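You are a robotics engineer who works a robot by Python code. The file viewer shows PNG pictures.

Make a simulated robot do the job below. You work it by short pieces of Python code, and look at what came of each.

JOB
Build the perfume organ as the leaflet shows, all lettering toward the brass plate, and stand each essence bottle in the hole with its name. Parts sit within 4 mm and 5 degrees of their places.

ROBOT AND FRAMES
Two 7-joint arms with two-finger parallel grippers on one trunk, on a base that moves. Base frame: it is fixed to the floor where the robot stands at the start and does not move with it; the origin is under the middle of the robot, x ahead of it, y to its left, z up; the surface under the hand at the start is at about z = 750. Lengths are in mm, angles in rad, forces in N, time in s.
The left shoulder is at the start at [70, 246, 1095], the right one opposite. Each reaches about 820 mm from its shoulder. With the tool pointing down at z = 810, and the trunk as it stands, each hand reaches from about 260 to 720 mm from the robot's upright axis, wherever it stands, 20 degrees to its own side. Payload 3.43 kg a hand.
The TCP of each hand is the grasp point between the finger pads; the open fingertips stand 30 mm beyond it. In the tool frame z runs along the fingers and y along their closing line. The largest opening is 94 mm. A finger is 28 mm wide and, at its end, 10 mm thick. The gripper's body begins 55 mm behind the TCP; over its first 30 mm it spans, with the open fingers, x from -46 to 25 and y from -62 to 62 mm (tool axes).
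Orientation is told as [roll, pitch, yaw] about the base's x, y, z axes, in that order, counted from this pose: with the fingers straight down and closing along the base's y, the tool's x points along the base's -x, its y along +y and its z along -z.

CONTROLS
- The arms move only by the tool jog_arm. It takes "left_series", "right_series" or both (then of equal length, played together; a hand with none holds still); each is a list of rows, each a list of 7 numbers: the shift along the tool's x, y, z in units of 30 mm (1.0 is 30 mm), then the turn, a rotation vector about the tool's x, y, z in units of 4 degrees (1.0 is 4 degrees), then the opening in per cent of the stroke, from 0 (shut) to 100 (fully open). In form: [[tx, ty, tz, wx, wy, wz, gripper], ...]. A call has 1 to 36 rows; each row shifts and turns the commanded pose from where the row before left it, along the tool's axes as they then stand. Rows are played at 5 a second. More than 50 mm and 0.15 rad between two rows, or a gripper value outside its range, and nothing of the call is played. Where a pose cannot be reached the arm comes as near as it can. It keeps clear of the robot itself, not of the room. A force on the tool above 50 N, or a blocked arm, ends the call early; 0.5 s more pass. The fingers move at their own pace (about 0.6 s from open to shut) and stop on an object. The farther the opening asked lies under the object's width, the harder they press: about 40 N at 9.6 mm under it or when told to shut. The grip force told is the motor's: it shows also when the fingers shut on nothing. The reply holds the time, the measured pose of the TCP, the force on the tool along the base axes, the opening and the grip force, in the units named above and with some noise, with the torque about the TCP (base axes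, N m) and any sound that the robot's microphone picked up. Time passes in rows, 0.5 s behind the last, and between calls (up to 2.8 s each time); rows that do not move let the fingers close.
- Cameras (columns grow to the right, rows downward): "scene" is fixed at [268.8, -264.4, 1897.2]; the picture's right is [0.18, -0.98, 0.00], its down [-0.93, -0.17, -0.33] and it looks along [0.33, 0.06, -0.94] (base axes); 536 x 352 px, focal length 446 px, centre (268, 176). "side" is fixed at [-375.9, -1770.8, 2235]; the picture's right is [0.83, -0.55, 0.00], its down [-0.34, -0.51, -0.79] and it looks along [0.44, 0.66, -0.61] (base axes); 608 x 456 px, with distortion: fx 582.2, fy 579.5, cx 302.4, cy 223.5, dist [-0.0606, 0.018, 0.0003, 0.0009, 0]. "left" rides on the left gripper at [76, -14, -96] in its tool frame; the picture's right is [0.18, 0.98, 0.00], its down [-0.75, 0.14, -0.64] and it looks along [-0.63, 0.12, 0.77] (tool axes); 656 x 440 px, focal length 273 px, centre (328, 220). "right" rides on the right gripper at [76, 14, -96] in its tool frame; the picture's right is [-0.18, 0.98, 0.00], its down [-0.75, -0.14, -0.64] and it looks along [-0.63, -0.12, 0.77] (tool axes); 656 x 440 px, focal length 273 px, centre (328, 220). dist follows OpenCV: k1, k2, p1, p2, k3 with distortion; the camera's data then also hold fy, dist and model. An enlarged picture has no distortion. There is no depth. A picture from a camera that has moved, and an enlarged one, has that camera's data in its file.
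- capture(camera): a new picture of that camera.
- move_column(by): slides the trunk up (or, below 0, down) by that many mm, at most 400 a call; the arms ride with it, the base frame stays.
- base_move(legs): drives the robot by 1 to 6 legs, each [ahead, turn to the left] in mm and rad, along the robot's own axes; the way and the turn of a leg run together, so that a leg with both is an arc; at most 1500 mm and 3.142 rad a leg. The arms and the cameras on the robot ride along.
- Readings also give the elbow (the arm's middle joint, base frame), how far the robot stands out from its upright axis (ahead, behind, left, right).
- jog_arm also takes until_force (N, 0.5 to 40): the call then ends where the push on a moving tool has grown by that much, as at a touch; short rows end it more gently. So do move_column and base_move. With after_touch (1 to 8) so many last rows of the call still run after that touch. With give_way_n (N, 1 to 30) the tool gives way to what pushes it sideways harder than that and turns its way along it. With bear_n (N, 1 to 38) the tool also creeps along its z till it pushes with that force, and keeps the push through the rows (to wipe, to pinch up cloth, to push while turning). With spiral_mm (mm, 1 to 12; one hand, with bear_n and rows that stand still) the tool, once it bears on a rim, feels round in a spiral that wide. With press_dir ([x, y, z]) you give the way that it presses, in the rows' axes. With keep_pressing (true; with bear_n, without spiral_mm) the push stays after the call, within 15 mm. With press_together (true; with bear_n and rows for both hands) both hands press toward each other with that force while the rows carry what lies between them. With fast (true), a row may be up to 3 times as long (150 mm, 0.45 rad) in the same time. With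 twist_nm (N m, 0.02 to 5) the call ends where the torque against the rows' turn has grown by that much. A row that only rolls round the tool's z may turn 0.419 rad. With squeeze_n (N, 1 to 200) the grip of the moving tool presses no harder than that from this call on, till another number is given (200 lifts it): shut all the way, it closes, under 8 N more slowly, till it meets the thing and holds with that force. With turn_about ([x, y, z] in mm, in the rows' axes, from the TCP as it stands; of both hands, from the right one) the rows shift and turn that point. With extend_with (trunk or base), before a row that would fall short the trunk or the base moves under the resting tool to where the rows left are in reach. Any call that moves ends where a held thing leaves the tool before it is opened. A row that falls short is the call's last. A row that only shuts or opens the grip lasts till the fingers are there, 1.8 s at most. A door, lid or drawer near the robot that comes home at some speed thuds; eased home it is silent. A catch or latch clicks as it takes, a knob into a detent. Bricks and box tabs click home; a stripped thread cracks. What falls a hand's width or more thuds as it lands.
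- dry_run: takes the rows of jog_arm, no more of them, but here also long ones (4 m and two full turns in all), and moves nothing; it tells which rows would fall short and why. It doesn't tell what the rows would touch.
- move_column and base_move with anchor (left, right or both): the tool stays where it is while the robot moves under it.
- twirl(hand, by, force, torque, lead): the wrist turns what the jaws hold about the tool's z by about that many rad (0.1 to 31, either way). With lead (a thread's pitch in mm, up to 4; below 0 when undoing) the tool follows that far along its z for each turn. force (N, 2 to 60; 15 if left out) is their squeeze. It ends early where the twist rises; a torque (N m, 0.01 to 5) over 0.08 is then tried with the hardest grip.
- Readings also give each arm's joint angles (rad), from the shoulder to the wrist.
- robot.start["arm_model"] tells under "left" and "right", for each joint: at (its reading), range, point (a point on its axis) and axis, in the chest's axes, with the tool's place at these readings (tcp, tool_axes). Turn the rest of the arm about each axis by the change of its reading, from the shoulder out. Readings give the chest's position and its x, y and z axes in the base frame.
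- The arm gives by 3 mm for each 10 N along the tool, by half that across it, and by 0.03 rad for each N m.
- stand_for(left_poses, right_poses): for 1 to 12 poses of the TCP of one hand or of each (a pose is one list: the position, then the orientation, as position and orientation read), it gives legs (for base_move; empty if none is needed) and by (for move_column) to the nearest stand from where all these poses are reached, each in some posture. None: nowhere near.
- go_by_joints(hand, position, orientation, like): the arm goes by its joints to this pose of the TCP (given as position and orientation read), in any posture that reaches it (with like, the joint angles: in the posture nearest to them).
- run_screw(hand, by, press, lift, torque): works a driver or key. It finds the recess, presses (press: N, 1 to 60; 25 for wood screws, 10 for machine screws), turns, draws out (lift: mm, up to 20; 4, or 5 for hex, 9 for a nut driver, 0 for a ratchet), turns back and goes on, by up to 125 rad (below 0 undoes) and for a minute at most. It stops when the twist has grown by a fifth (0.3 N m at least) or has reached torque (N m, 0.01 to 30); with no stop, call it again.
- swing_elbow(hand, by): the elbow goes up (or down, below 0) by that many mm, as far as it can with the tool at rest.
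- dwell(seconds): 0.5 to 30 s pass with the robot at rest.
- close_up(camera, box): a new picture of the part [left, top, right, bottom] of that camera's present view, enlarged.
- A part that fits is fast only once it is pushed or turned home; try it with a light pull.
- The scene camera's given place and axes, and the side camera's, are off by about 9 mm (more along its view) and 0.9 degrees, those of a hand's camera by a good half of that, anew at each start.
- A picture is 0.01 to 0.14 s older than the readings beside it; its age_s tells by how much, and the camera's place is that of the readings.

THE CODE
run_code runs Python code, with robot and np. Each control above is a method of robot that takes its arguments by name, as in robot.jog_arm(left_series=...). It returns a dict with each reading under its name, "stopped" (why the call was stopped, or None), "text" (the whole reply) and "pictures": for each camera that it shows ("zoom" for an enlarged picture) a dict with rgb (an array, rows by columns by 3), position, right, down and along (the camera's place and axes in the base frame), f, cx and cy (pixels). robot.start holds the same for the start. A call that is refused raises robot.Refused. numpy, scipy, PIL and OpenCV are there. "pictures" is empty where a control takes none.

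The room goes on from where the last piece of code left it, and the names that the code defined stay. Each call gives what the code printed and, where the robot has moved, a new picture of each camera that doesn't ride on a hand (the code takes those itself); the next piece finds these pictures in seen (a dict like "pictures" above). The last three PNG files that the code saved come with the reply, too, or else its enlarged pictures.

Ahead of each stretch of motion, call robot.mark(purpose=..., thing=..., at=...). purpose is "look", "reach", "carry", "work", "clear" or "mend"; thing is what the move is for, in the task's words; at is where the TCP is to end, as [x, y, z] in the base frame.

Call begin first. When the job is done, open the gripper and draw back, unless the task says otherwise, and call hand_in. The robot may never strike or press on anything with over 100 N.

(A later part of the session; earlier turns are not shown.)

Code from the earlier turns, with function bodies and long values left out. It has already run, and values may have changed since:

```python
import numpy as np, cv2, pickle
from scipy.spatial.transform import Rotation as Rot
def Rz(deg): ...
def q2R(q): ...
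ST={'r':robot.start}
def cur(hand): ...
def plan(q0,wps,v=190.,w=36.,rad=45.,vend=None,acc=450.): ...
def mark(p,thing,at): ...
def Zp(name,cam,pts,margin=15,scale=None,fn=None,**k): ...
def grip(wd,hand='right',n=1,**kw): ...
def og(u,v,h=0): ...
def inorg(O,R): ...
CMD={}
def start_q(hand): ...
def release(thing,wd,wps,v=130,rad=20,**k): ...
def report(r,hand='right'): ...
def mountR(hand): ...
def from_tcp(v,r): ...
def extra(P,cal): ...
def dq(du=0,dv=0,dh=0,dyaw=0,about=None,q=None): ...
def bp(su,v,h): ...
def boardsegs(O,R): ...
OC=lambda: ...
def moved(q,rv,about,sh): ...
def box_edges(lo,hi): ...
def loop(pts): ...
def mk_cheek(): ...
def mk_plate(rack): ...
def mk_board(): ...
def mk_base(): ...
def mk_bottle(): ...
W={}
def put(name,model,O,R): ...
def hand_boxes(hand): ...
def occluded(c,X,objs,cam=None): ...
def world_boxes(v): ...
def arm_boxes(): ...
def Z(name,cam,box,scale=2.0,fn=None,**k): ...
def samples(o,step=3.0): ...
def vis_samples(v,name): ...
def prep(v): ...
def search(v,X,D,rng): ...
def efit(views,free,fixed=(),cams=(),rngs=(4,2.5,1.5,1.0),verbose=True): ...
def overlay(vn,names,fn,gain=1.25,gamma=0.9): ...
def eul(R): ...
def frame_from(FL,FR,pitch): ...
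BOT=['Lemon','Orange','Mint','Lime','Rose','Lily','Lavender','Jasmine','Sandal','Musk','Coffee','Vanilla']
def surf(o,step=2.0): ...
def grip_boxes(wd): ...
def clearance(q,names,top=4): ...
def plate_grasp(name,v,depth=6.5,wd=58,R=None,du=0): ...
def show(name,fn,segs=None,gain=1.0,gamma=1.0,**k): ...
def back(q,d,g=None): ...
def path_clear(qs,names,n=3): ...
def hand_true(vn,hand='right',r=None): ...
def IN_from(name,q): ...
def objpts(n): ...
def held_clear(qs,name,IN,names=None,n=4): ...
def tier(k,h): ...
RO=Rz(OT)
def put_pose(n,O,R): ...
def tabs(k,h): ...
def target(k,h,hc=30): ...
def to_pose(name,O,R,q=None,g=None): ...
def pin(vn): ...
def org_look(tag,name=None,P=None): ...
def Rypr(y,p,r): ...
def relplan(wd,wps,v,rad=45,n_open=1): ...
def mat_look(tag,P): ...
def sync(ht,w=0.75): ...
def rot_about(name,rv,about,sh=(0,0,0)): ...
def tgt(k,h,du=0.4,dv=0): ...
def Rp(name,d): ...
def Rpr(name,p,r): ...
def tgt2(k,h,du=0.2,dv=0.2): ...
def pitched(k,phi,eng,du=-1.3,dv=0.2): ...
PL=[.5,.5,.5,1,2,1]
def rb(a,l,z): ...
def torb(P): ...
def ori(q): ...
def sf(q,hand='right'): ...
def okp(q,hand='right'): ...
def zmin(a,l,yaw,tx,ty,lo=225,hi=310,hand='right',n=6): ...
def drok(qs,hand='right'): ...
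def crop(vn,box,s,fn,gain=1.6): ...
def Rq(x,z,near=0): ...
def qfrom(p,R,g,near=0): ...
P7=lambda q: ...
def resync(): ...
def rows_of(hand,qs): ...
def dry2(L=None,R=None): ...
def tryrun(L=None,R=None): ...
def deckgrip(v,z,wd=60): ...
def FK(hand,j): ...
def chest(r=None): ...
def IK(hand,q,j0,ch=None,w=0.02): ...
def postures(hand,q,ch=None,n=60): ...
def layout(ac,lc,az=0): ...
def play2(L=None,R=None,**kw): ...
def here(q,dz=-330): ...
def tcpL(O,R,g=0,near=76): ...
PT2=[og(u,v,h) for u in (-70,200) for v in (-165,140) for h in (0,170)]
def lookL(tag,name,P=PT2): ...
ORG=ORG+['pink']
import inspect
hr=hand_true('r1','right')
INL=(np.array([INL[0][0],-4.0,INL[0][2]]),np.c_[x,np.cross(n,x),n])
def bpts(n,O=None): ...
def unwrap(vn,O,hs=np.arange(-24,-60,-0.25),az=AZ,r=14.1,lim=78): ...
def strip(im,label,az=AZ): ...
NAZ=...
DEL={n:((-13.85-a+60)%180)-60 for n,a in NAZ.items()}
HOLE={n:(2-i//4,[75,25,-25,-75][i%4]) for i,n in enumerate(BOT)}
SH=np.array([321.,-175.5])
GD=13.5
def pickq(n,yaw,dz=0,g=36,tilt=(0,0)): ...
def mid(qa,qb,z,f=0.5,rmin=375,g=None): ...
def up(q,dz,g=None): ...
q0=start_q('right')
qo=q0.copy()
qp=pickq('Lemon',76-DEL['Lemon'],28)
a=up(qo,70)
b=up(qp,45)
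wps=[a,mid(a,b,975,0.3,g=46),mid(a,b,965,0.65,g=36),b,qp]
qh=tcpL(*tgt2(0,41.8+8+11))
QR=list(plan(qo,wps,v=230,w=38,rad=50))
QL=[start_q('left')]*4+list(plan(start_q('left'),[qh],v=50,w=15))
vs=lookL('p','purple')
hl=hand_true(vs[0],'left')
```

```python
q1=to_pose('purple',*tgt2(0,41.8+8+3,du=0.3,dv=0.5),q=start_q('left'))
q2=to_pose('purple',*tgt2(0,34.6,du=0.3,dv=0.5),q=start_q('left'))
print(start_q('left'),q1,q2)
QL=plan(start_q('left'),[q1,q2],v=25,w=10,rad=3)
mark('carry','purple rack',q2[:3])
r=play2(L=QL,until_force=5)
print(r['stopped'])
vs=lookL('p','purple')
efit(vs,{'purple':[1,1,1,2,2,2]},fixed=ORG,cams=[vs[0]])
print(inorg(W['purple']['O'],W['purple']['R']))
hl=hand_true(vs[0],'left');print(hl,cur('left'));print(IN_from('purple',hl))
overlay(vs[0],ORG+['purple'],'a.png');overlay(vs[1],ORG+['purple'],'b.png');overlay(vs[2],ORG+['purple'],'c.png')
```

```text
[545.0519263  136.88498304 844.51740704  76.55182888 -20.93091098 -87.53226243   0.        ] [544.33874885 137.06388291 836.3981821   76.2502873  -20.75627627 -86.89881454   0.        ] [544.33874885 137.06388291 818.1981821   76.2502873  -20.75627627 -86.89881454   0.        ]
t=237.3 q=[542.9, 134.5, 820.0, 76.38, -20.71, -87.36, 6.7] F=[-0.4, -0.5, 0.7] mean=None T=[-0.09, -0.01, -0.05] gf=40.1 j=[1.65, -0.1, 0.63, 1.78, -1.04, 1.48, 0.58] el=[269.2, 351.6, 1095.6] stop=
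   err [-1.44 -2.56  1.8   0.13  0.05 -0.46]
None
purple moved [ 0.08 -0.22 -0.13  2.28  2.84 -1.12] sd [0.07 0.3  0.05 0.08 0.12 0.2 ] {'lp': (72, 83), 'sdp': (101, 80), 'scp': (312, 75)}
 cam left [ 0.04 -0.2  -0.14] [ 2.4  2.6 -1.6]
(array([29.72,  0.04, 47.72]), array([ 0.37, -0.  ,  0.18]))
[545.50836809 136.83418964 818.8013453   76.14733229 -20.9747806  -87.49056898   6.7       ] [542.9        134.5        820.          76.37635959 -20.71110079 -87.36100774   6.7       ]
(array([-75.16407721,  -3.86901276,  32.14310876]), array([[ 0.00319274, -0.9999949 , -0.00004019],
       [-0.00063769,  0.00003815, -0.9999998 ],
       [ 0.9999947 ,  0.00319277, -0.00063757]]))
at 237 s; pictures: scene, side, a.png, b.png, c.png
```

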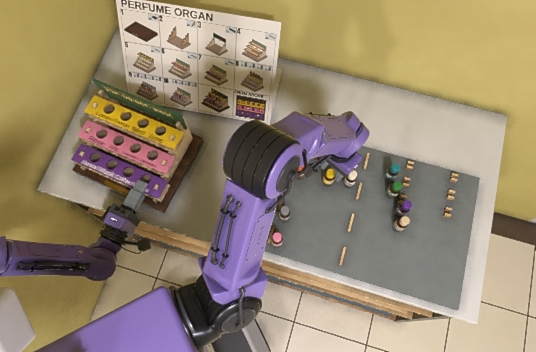

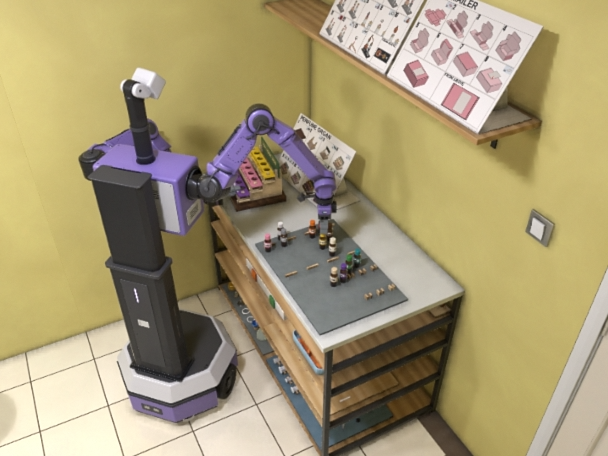

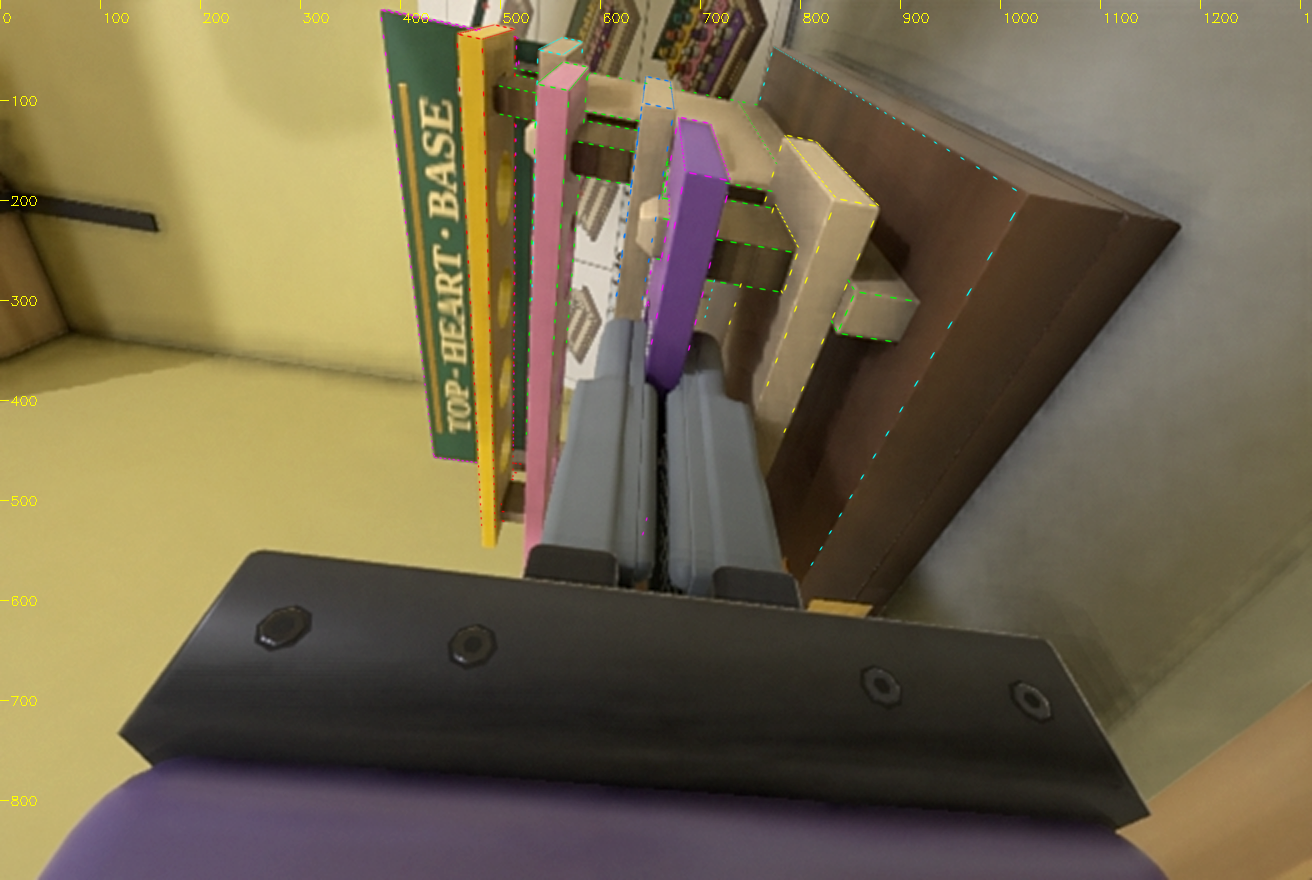

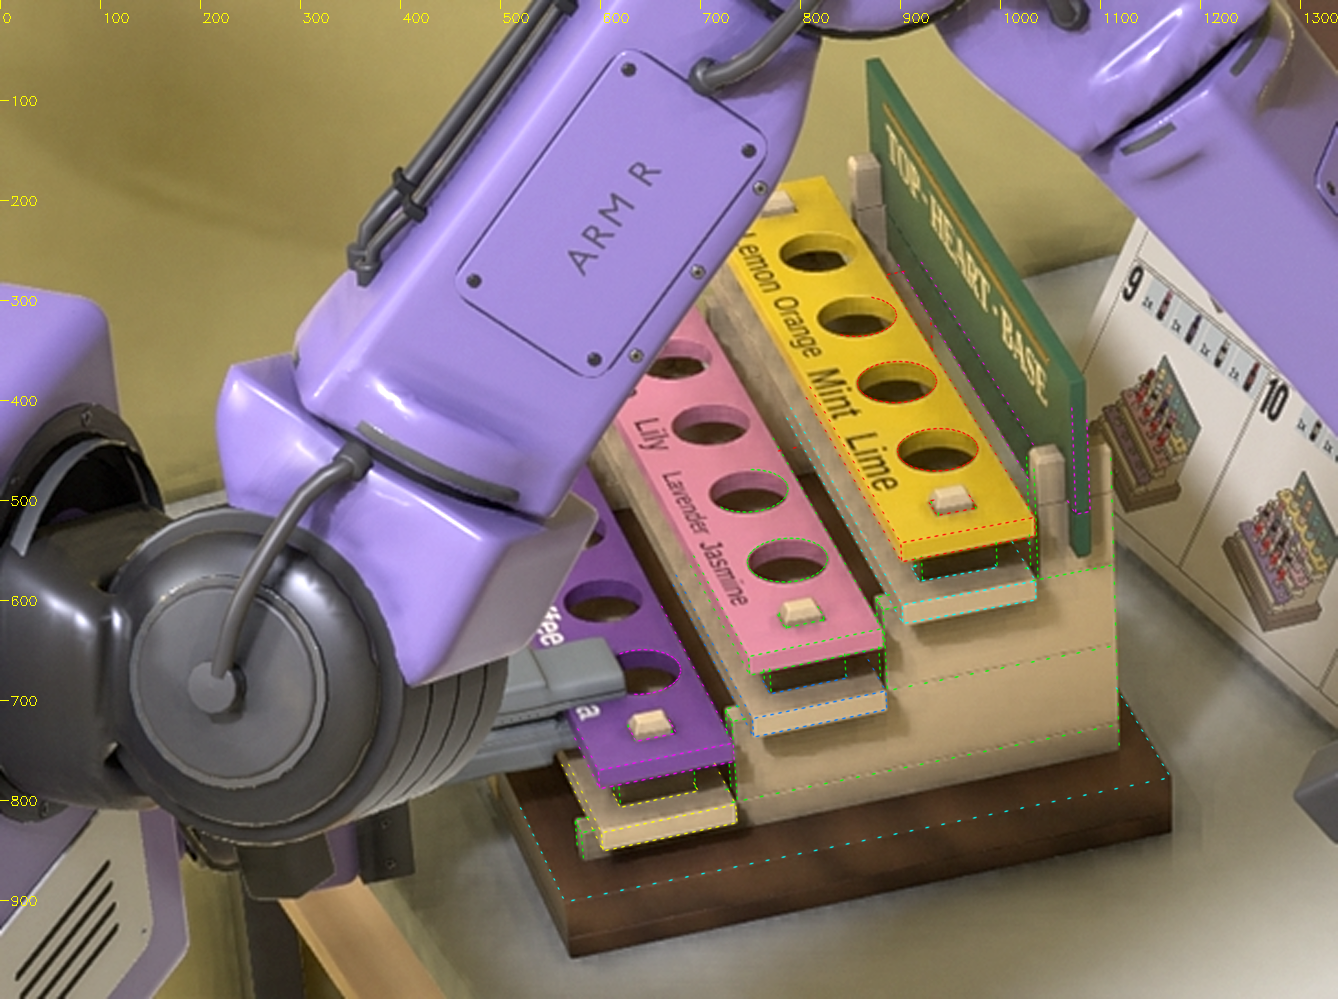

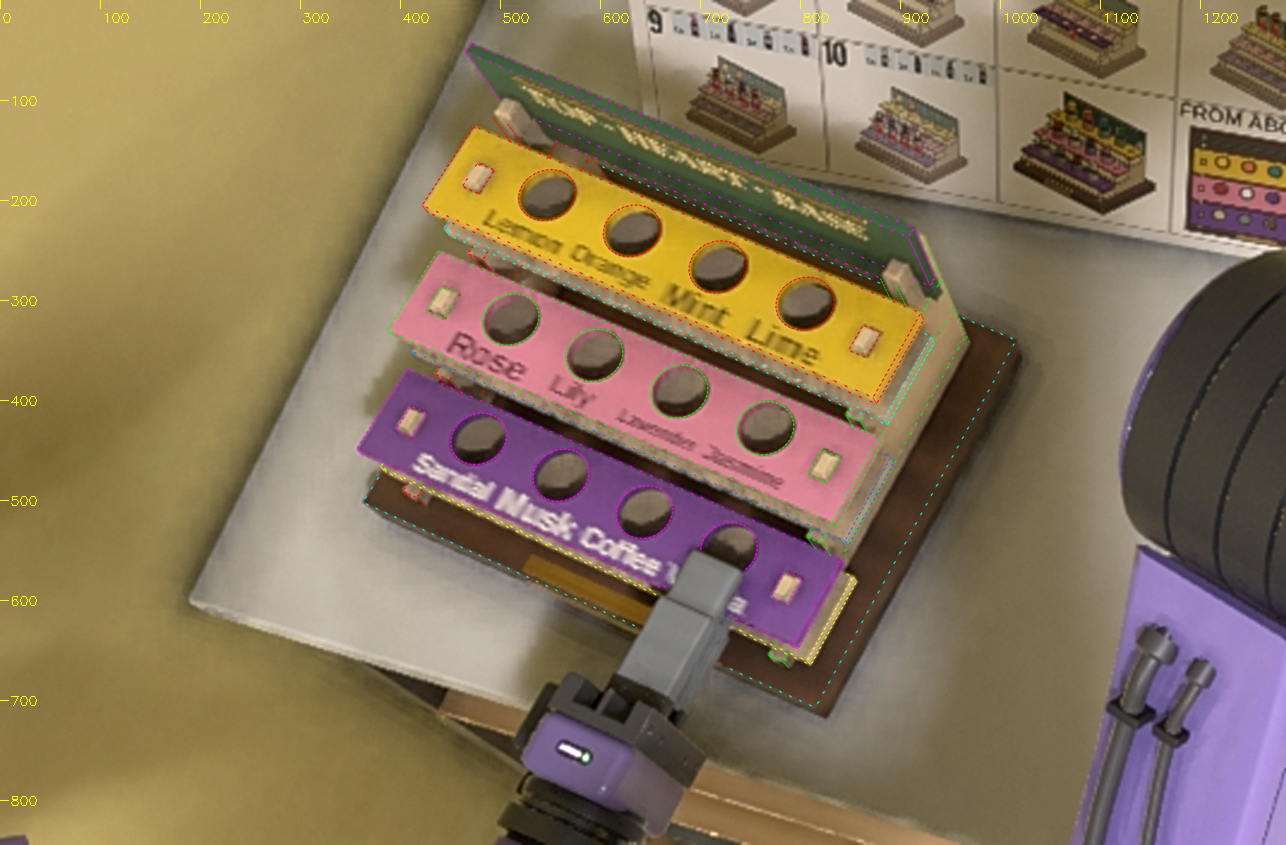

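```python
ORG.append('purple') if 'purple' not in ORG else None
RK=['purple','pink','yellow']
def hole(n):
    k,v=HOLE[n];w=W[RK[k]];return w['O']+w['R']@[6.1,v,0]
def campix(q,P,hand='left'):
    Rt=q2R(q);s=1 if hand=='left' else -1
    c=q[:3]+Rt@[76,-14*s,-96];Rc=Rt@np.array([[.18*s,.98,0],[-.75,.14*s,-.64],[-.63,.12*s,.77]]).T
    L=(np.array(P)-c)@Rc;return (L[:,:2]/L[:,2:]*273+[328,220])*2
def parkq(u,v,h,yaw,pitch,g=15):
    Rr=RO@Rz(yaw)@Rot.from_euler('y',pitch,degrees=True).as_matrix()
    return qfrom(og(u,v,h),Rq(-Rr[:,1],Rr[:,0]),g,near=76)
for pr in [(-70,-70,85,10,0),(-70,-65,90,14,10),(-72,-60,95,14,14)]:
    q=parkq(*pr);print(pr,q.round(1))
    print(campix(q,[hole(n) for n in BOT]).round(0).T)
    j,e=IK('left',q,np.array(ST['r']['left_joint angles']));c,Rc=chest();print(j.round(2),e,(c+Rc@FK('left',j)[2][3]).round(0), np.linalg.norm(back(q,190)[:3]-[18,212,1094]))
```

```text
(-70, -70, 85, 10, 0) [480.7 158.3 860.4  86.2  -6.  -89.8  15. ]
[[582. 588. 596. 606. 626. 638. 655. 676. 680. 703. 732. 773.]
 [316. 251. 169.  64. 384. 320. 238. 128. 464. 403. 323. 211.]]
[ 1.75  0.    0.66  2.1  -1.04  1.8   0.31] 0.0001517266411759549 [ 252.  377. 1122.] 361.7153975559995
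(-70, -65, 90, 14, 10) [481.9 163.1 865.4  90.2   0.2 -80.   15. ]
[[526. 529. 532. 536. 584. 595. 609. 628. 651. 673. 703. 746.]
 [278. 208. 117.  -4. 348. 281. 193.  73. 426. 365. 283. 165.]]
[ 1.86  0.    0.72  2.17 -0.71  1.66  0.34] 0.00015534553896197744 [ 249.  373. 1156.] 342.4923150979956
(-72, -60, 95, 14, 14) [481.1 168.5 870.4  90.2   0.2 -76.   15. ]
[[506. 508. 510. 512. 570. 581. 595. 614. 644. 666. 697. 741.]
 [269. 196. 101. -26. 338. 269. 178.  53. 414. 351. 266. 144.]]
[ 1.92  0.04  0.74  2.21 -0.59  1.55  0.37] 0.0001880915234708839 [ 240.  378. 1172.] 333.4857424807672
at 237 s; pictures: none, as the robot has not moved
```

```python
qa=start_q('left').copy()
mark('clear','purple rack',parkq(-72,-70,85,8,0)[:3])
r=grip(15,hand='left');CMD['left'][6]=15
qa=start_q('left').copy();qa[2]+=0.5
qb=back(qa,42);qc=parkq(-72,-70,85,8,0)
QL=plan(start_q('left'),[qb,qc],v=90,w=20,rad=10)
print(np.array(QL).round(1))
r=play2(L=QL)
Zp('sdp','side',PT2,10);Zp('scp','scene',PT2,10);Z('lp','left',[0,0,656,440],2.0)
vs=['lp','sdp','scp']
efit(vs,{'purple':[1,1,1,2,2,2],'pink':PL,'yellow':PL},fixed=[n for n in ORG if n not in RK],cams=[vs[0]])
for n in RK: print(n,inorg(W[n]['O'],W[n]['R']))
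overlay(vs[0],ORG,'a.png');overlay(vs[2],ORG,'b.png')
Z('r1','right',[0,0,656,440],2.0);overlay('r1',BOT,'c.png')
```

```text
t=237.9 q=[543.0, 134.3, 819.9, 76.66, -20.52, -86.94, 14.9] F=[-0.4, 0.3, 0.2] mean=[-0.44, -0.14, 0.33] T=[0.0, 0.01, 0.04] gf=0.1 j=[1.65, -0.1, 0.63, 1.78, -1.04, 1.47, 0.59] el=[270.6, 351.7, 1095.3] stop=
[[536.6 138.9 818.4  76.3 -20.8 -86.9  15. ]
 [520.1 142.9 818.8  76.3 -20.8 -86.9  15. ]
 [504.1 147.  821.5  76.7 -20.1 -87.1  15. ]
 [495.7 150.6 832.2  78.7 -17.1 -87.7  15. ]
 [489.1 153.7 843.1  80.8 -14.  -88.4  15. ]
 [482.6 156.9 854.   82.9 -11.  -89.1  15. ]
 [478.8 158.7 860.4  84.2  -9.2 -89.5  15. ]]
t=239.9 q=[476.5, 157.4, 861.7, 84.45, -8.88, -89.57, 14.9] F=[0.6, 0.5, -0.7] mean=None T=[0.02, 0.03, -0.02] gf=0.1 j=[1.75, 0.03, 0.65, 2.11, -1.06, 1.77, 0.32] el=[247.7, 386.7, 1120.6] stop=
   err [-2.26 -1.35  1.28  0.3   0.29 -0.04]
purple moved [-0.39  0.08  0.04  0.02 -0.02 -0.72] sd [0.06 0.25 0.05 0.07 0.09 0.14] {'lp': (155, 83), 'sdp': (107, 67), 'scp': (323, 77)}
pink moved [-0.04 -0.07 -0.08  0.32 -0.5  -0.2 ] sd [0.05 0.19 0.05 0.07 0.1  0.1 ] {'lp': (203, 55), 'sdp': (164, 84), 'scp': (324, 67)}
yellow moved [ 0.05  0.01 -0.11  0.08 -0.68  0.18] sd [0.06 0.21 0.05 0.08 0.11 0.12] {'lp': (56, 80), 'sdp': (222, 75), 'scp': (303, 66)}
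 cam left [ 0.04 -0.13 -0.14] [ 1.7  1.6 -1.2]
purple (array([29.74,  0.03, 47.  ]), array([-0.02,  0.07,  0.22]))
pink (array([87.41,  0.02, 82.53]), array([ 0.1 , -0.61,  0.25]))
yellow (array([145.75,  -0.64, 117.75]), array([0.08, 0.29, 0.  ]))
at 240 s; pictures: scene, side, a.png, b.png, c.png
```

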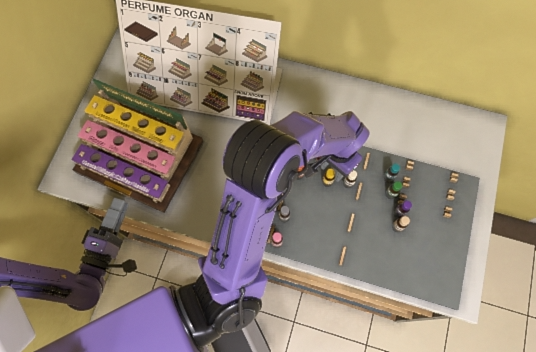

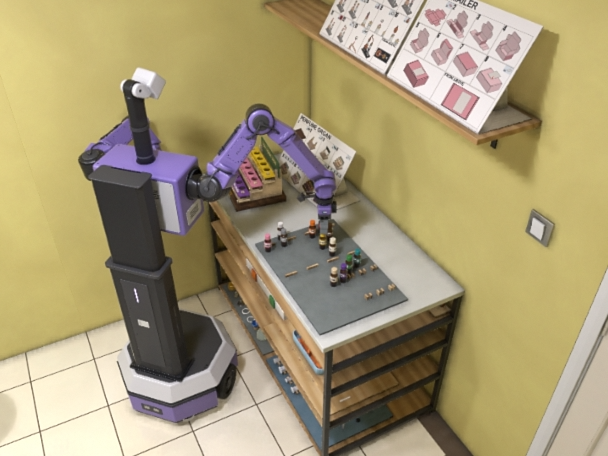

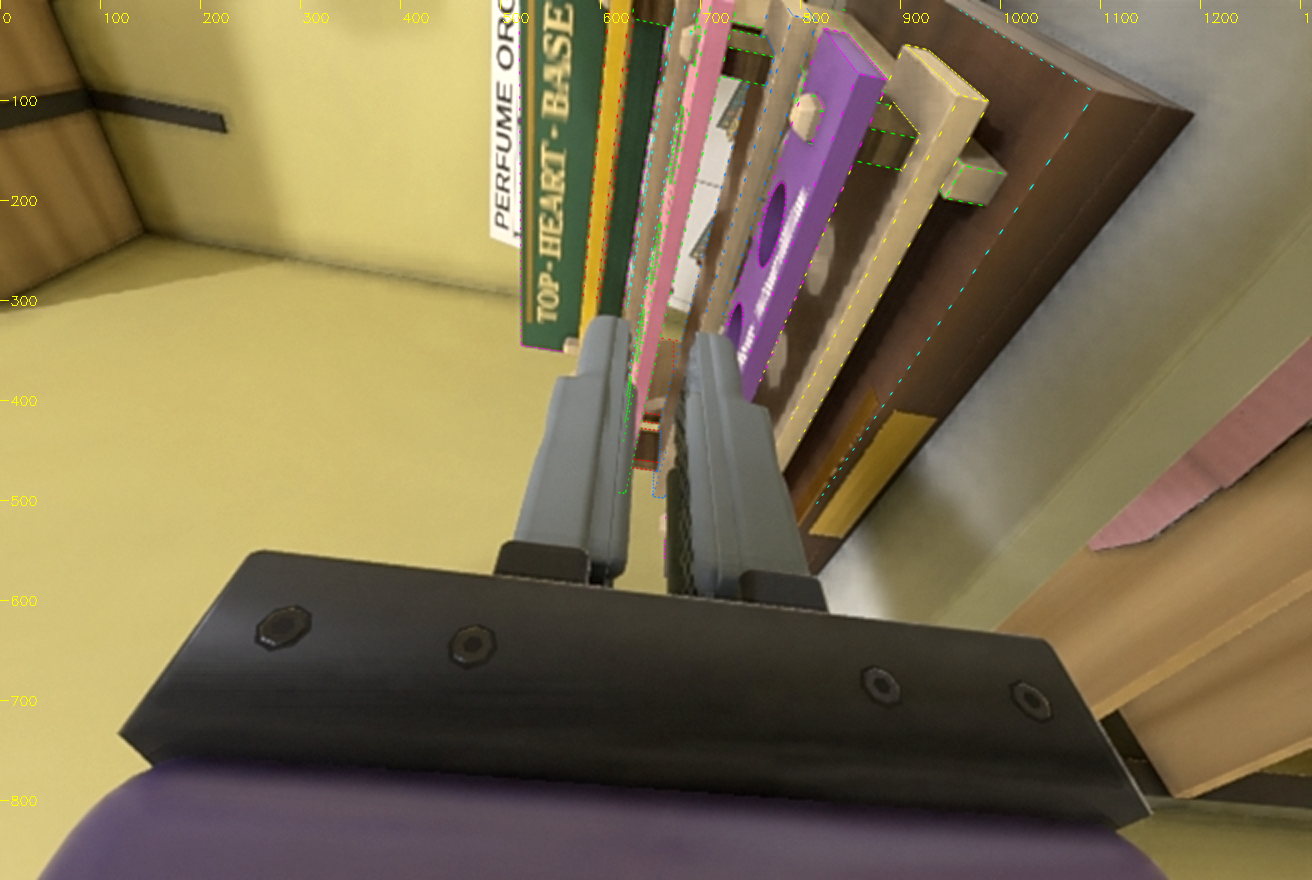

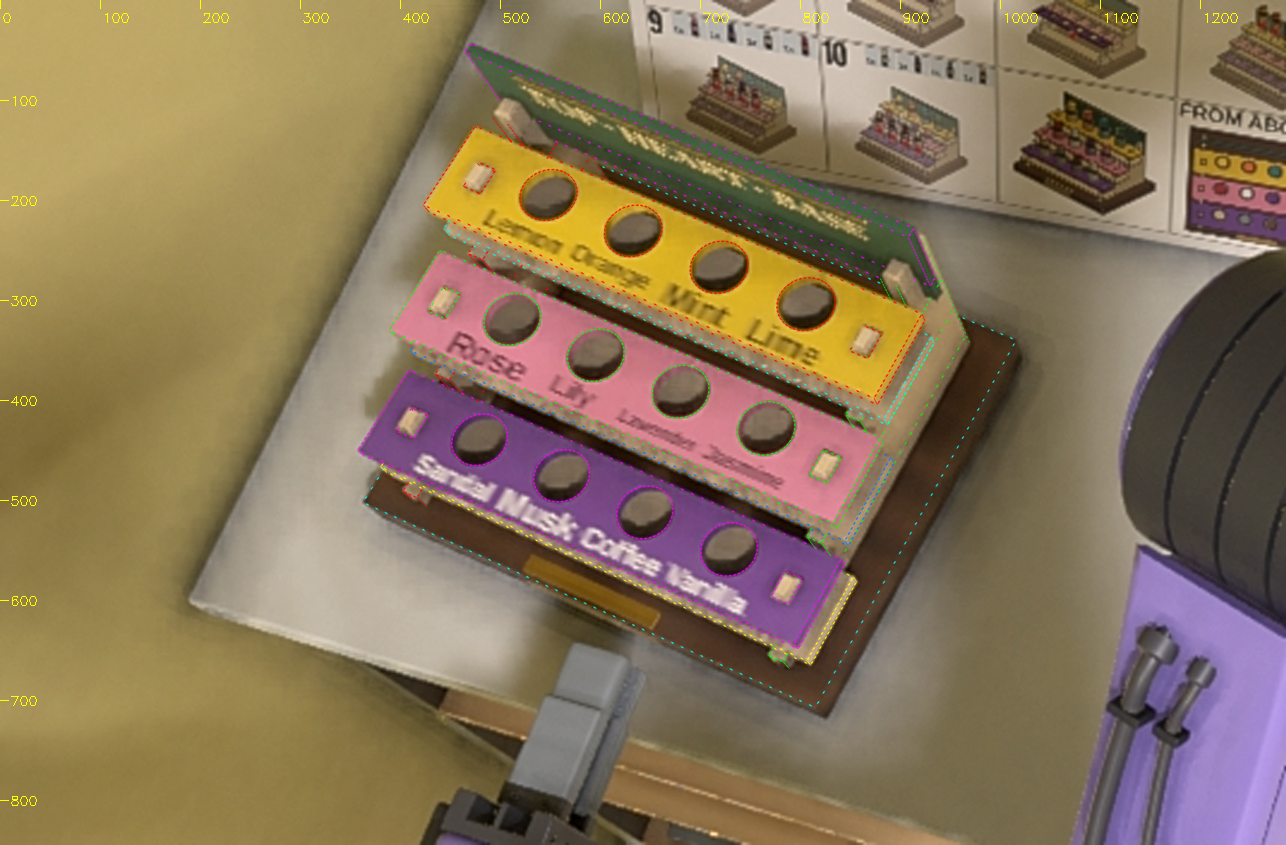

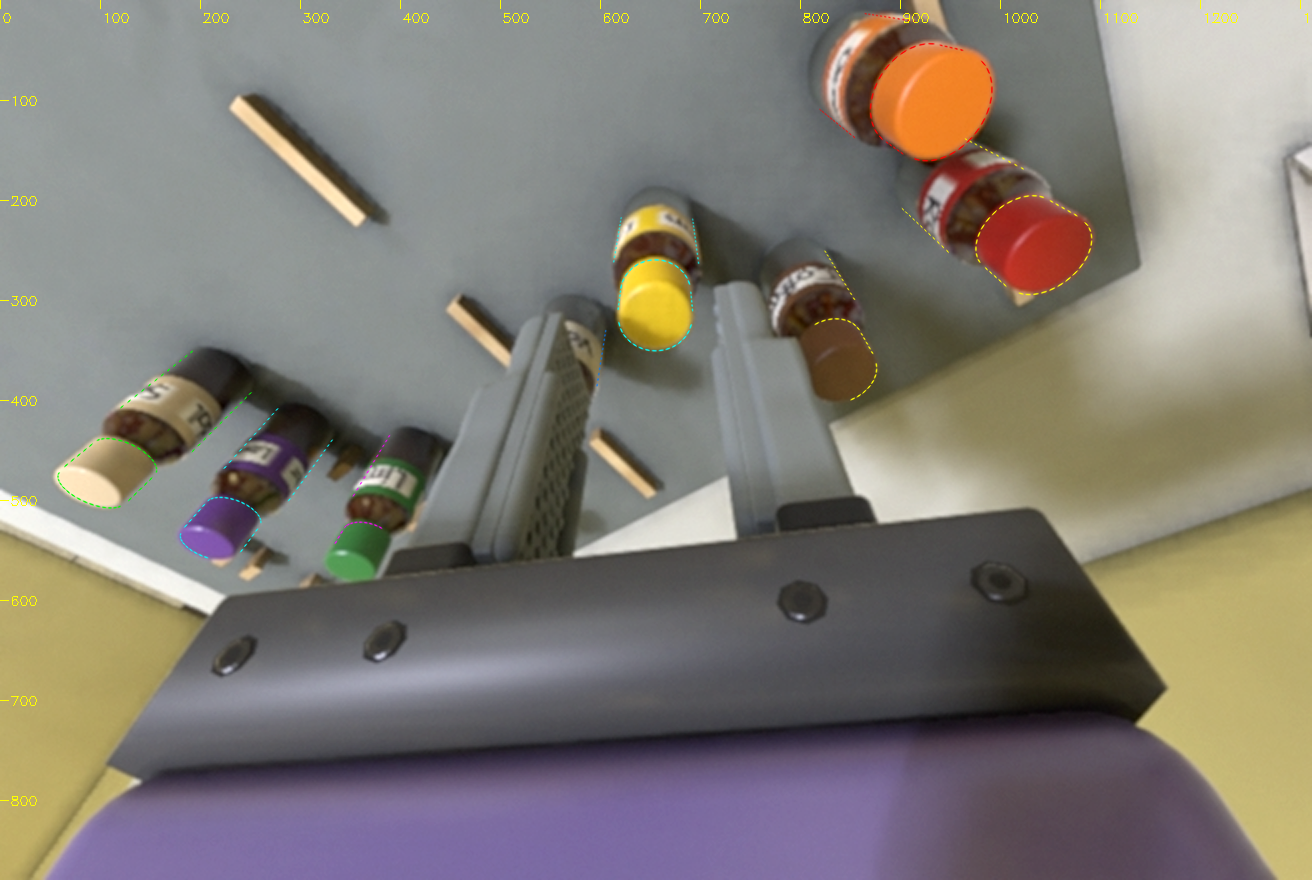

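```python
PLACED=[]
PB=[.01,.01,.01,1,1,.3]
def pre_fit(n):
    Z('r1','right',[0,0,656,440],2.0)
    Zp('sd1','side',np.vstack([bpts(n),bpts(n)+[0,0,40]]),25,scale=1.5)
    oth=[b for b in BOT if b!=n and b not in PLACED]
    efit(['r1','sd1'],{n:PB},fixed=oth,cams=['r1'])
    ht=hand_true('r1','right');print('ht',ht.round(2),'\nread',cur('right').round(2),'\nCMD',CMD['right'].round(2))
    print('cap in tool',(q2R(ht).T@(W[n]['O']-ht[:3])).round(2))
    return ht
ht=pre_fit('Lemon')
overlay('r1',BOT,'a.png');overlay('sd1',BOT,'b.png')
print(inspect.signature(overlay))
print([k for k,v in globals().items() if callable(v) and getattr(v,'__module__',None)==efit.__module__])
```

```text
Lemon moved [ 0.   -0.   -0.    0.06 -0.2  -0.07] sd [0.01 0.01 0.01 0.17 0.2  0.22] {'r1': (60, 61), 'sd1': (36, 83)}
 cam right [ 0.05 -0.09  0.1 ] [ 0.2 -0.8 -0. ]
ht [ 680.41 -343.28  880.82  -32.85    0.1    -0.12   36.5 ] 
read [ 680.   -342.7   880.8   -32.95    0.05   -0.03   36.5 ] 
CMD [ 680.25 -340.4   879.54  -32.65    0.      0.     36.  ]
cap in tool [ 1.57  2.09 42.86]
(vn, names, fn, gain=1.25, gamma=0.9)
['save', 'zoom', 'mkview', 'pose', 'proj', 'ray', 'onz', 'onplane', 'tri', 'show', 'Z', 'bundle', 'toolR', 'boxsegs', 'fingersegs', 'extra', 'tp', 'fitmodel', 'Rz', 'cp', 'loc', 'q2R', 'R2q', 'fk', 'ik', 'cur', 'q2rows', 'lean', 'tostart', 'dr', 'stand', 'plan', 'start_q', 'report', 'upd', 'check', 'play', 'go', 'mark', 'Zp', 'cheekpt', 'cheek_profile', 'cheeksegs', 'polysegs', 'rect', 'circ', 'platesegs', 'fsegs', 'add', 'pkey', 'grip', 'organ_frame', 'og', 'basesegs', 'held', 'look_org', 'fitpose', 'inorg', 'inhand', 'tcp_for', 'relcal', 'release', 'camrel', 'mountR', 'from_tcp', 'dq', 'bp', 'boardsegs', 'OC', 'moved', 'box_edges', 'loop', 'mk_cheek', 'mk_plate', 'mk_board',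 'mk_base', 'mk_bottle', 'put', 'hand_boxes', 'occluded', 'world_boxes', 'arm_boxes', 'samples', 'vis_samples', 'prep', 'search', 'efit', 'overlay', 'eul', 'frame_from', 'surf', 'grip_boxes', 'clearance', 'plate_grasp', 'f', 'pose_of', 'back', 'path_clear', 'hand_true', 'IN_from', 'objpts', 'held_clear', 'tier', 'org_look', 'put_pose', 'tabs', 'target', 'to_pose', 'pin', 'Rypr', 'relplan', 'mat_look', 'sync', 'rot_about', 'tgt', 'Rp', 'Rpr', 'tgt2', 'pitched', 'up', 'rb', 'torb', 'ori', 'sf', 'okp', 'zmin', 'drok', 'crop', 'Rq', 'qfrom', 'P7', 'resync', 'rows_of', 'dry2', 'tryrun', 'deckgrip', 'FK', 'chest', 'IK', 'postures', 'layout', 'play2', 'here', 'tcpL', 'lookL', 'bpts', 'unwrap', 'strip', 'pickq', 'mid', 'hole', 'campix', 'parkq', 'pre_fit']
at 240 s; pictures: a.png, b.png
```

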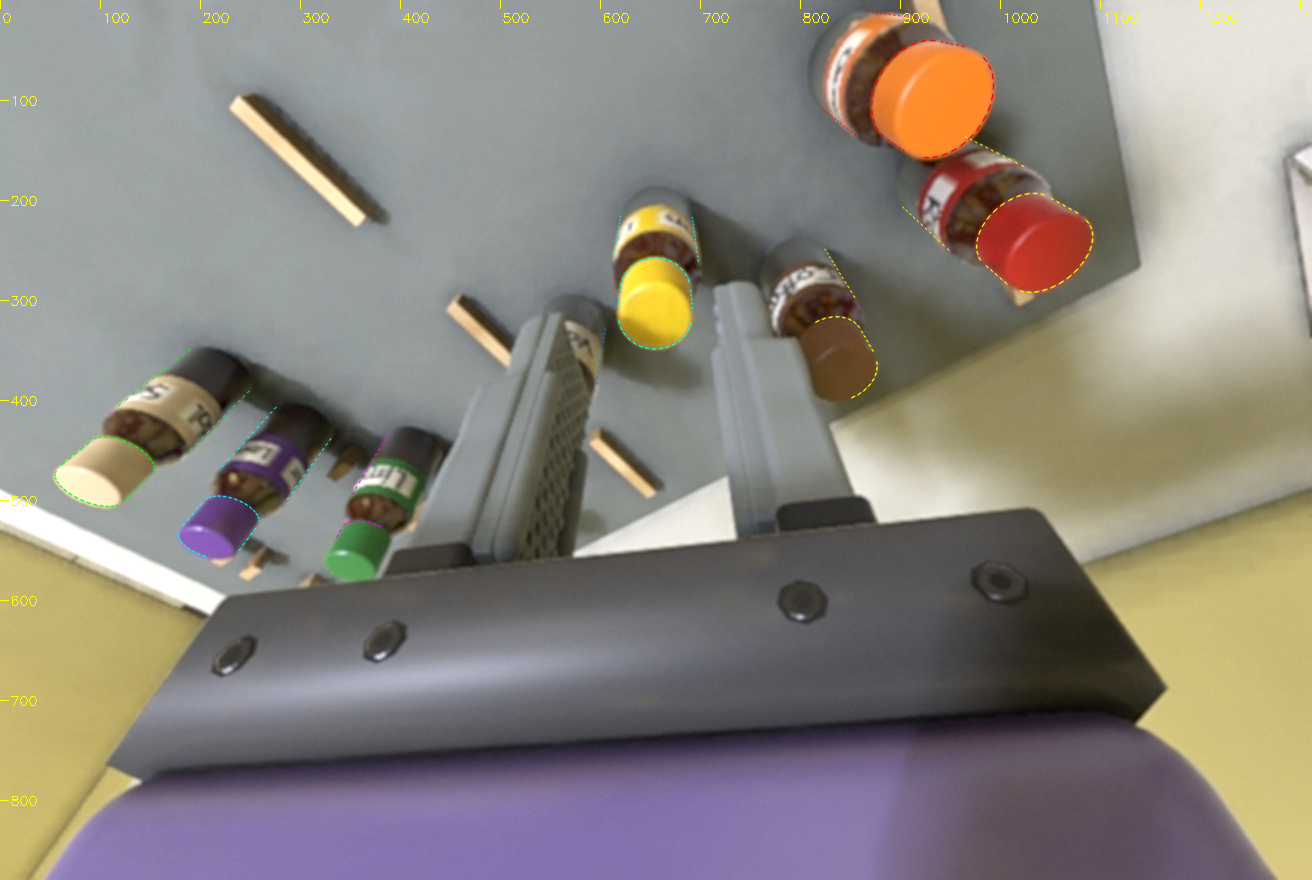

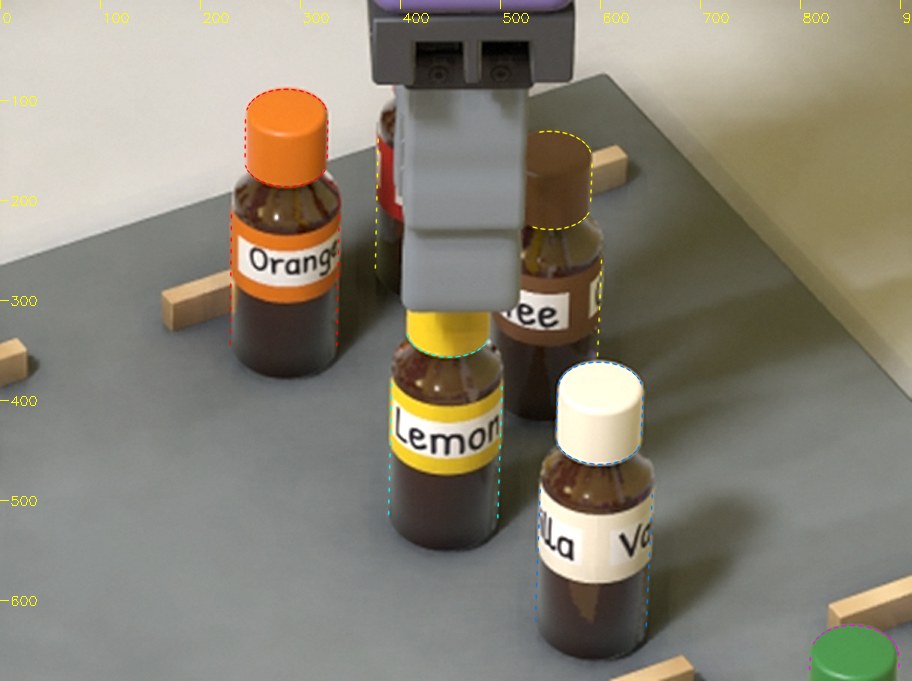

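```python
INB={}
def take(n,ht,yaw=None,tilt=(0,0),g=30):
    sync(ht,0.85)
    yaw=PYAW[n] if yaw is None else yaw
    q1=pickq(n,yaw,0,g,tilt);qm=q1.copy();qm[2]+=14;qm[6]=(g+start_q('right')[6])/2
    qs=plan(start_q('right'),[qm,q1],v=70,w=20,rad=6)
    mark('reach',n+' bottle',q1[:3])
    r=play2(R=qs)
    r=grip(0);CMD['right'][6]=0
    return r
def post_fit(n):
    Z('r1','right',[0,0,656,440],2.0)
    Zp('sd1','side',np.vstack([bpts(n),bpts(n)+[0,0,40]]),25,scale=1.5)
    oth=[b for b in BOT if b!=n and b not in PLACED]
    efit(['r1','sd1'],{n:[1.5,1.5,.01,1,1,.2]},fixed=oth,cams=['r1'])
    ht=hand_true('r1','right');print('ht',ht.round(2),'\nread',cur('right').round(2),'\nCMD',CMD['right'].round(2))
    INB[n]=IN_from(n,ht);print('cap in tool',INB[n][0].round(2),'axis in tool (deg)',np.degrees(-INB[n][1][:2,2]).round(2),'world tilt',np.degrees(W[n]['R'][:2,2]).round(2))
    return ht
PYAW={'Lemon':76-DEL['Lemon']}
take('Lemon',ht)
ht=post_fit('Lemon')
overlay('r1',BOT,'a.png');overlay('sd1',BOT,'b.png')
```

```text
t=241.3 q=[679.2, -340.6, 852.8, -32.66, -0.0, 0.21, 29.8] F=[-0.1, -0.1, 0.6] mean=None T=[-0.03, -0.04, 0.01] gf=0.1 j=[2.67, 0.47, -1.02, 1.96, 0.5, -0.67, 0.06] el=[513.9, -216.2, 1305.1] stop=
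   err [-1.11  0.    1.33 -0.01 -0.    0.21]
t=241.9 q=[679.3, -340.7, 852.9, -32.66, -0.0, 0.21, 19.2] F=[0.3, -0.5, 0.4] mean=[-0.17, 0.14, 0.49] T=[0.01, 0.04, 0.03] gf=40.1 j=[2.67, 0.47, -1.02, 1.96, 0.5, -0.68, 0.06] el=[513.9, -216.2, 1305.1] stop=
Lemon moved [ 0.04 -0.26  0.   -0.33 -0.23 -0.01] sd [0.46 0.41 0.01 0.35 0.41 0.2 ] {'r1': (32, 71), 'sd1': (21, 66)}
 cam right [ 0.13 -0.05 -0.03] [ 0.6 -0.4 -1.1]
ht [ 679.98 -340.88  851.76  -32.69    0.12    0.16   19.2 ] 
read [ 679.3  -340.7   852.9   -32.66   -0.      0.21   19.2 ] 
CMD [ 680.31 -340.6   851.47  -32.65    0.      0.      0.  ]
cap in tool [-0.03  0.04 13.81] axis in tool (deg) [-0.39  0.15] world tilt [-0.26 -0.04]
at 242 s; pictures: scene, side, a.png, b.png
```

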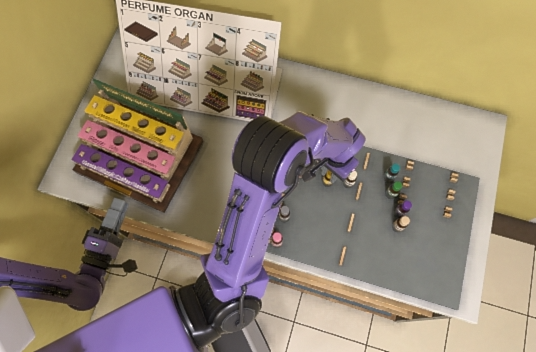

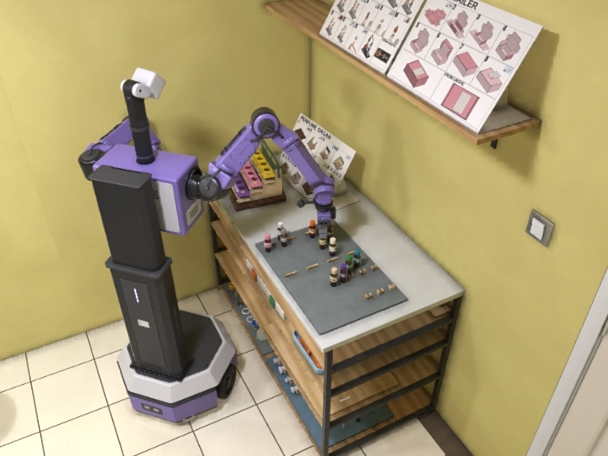

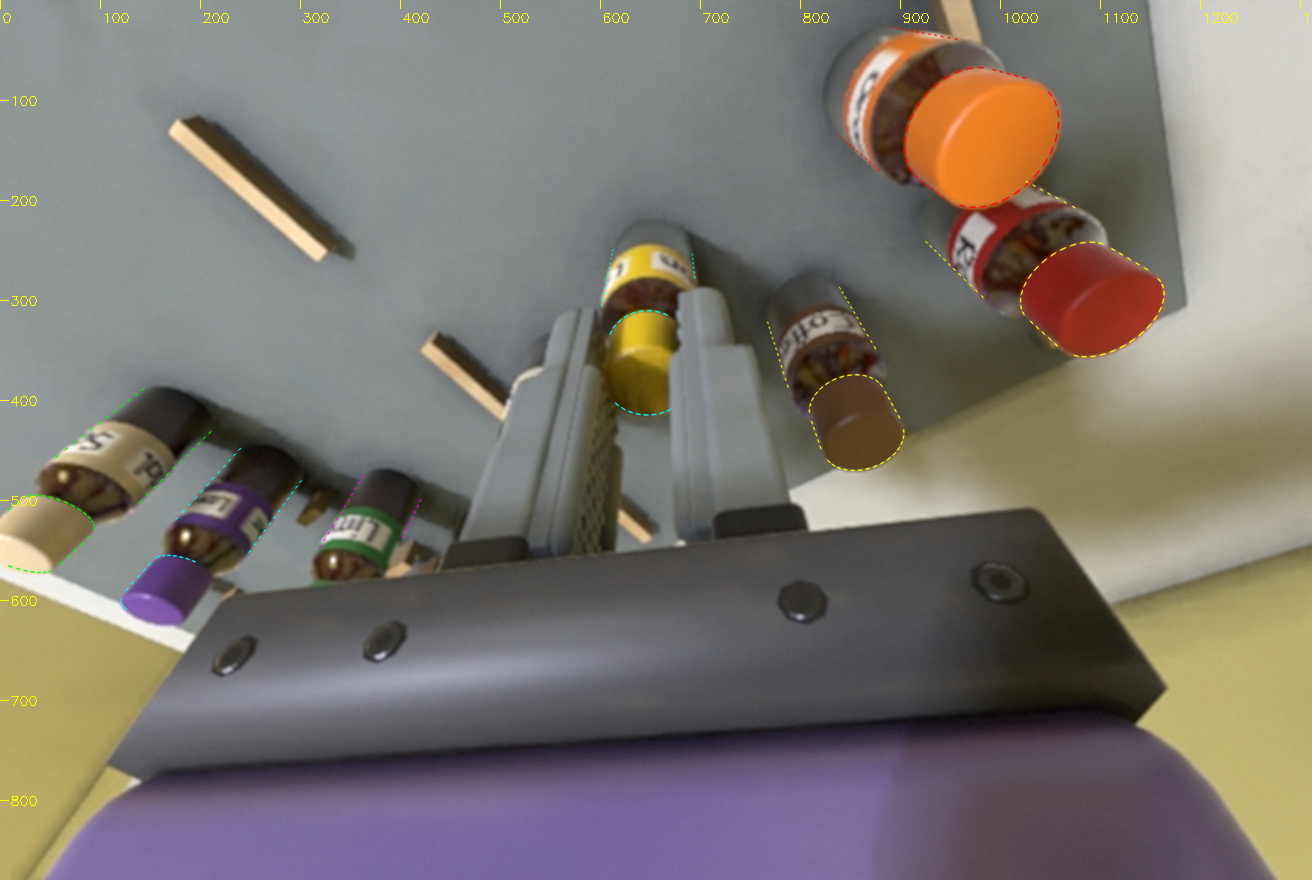

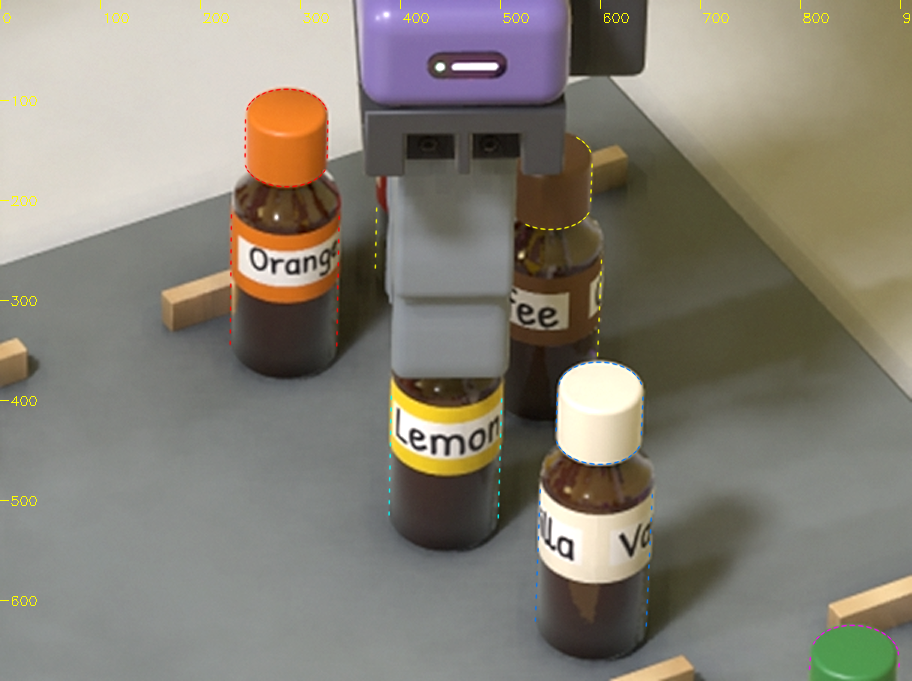

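```python
def hoverq(n,dz,yaw,g=0):
    """TCP pose that holds bottle n upright, its foot dz over the rack top at its hole"""
    loc_,Rl=INB[n];q=np.array([0,0,0,yaw,0,0,g],float);Rt=q2R(q)
    ax=Rt@Rl[:,2];D=Rot.align_vectors([[0,0,1.]],[ax])[0].as_matrix();Rt=D@Rt
    return qfrom(hole(n)+[0,0,79.4+dz]-Rt@loc_,Rt,g,near=yaw)
def lerpq(qa,qb,pts):
    """waypoints through pts (xyz), orientation spread along the way"""
    P=np.array([qa[:3],*pts,qb[:3]]);s=np.r_[0,np.cumsum(np.linalg.norm(np.diff(P,axis=0),axis=1))];s/=s[-1]
    return [np.r_[P[i],qa[3:]+(qb[3:]-qa[3:])*s[i]] for i in range(1,len(P)-1)]
def carry_plan(n,yaw=None,vias=None,lift=105,over=32,v=235):
    yaw=start_q('right')[3]+DEL[n] if yaw is None else yaw
    q0=start_q('right');qh=hoverq(n,10,yaw)
    a=up(q0,lift);b=up(qh,over-10);b[:2]+=(RO@[-4,-8,0])[:2]
    zt=max(975,b[2]+8)
    vias=vias or [[690,-130,max(975,zt-30)],[*og(min(100,inorg(hole(n),np.eye(3))[0][0]),-150,0)[:2],zt]]
    wps=[a]+lerpq(a,b,vias)+[b,qh]
    qs=plan(q0,wps,v=v,w=38,rad=45)
    names=[k for k in W if k!=n]
    print(len(qs),'rows; hand',path_clear(qs[3:],names),'\nheld',held_clear(qs[4:],n,INB[n],n=6))
    print(tryrun(R=qs));return qs
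sync(ht,0.8)
qs=carry_plan('Lemon');print(np.array(qs).round(0)[:,:6])
```

```text
20 rows; hand [((34.6, 'board', 'tip-'), 16), ((41.0, 'board', 'tip-'), 15), ((55.4, 'board', 'tip-'), 14)] 
held [(9.9, 'yellow', 15), (20.1, 'CL', 15), (21.8, 'board', 15), (36.8, 'S3', 15), (37.3, 'CR', 9), (38.4, 'Orange', 0)]
every row is in reach
[[ 680. -341.  860.  -33.    0.    0.]
 [ 680. -341.  885.  -33.    0.    0.]
 [ 680. -340.  925.  -32.    0.    0.]
 [ 681. -314.  960.  -28.    0.    0.]
 [ 683. -273.  970.  -21.    0.    0.]
 [ 685. -232.  977.  -13.    0.    0.]
 [ 687. -191.  985.   -6.   -0.    0.]
 [ 688. -151.  992.    1.   -0.    0.]
 [ 682. -111. 1000.    9.   -0.    0.]
 [ 669.  -73. 1007.   16.   -0.    0.]
 [ 654.  -34. 1013.   23.   -0.    0.]
 [ 640.    4. 1020.   30.   -0.    0.]
 [ 636.   42. 1024.   38.   -0.    0.]
 [ 646.   80. 1025.   45.   -0.   -0.]
 [ 665.  117. 1023.   52.   -0.   -0.]
 [ 683.  154. 1022.   59.   -0.   -0.]
 [ 702.  191. 1020.   67.   -0.   -0.]
 [ 719.  227. 1019.   74.   -0.   -0.]
 [ 729.  243. 1004.   76.   -0.   -0.]
 [ 731.  245.  996.   76.   -0.   -0.]]
at 242 s; pictures: scene, side
```

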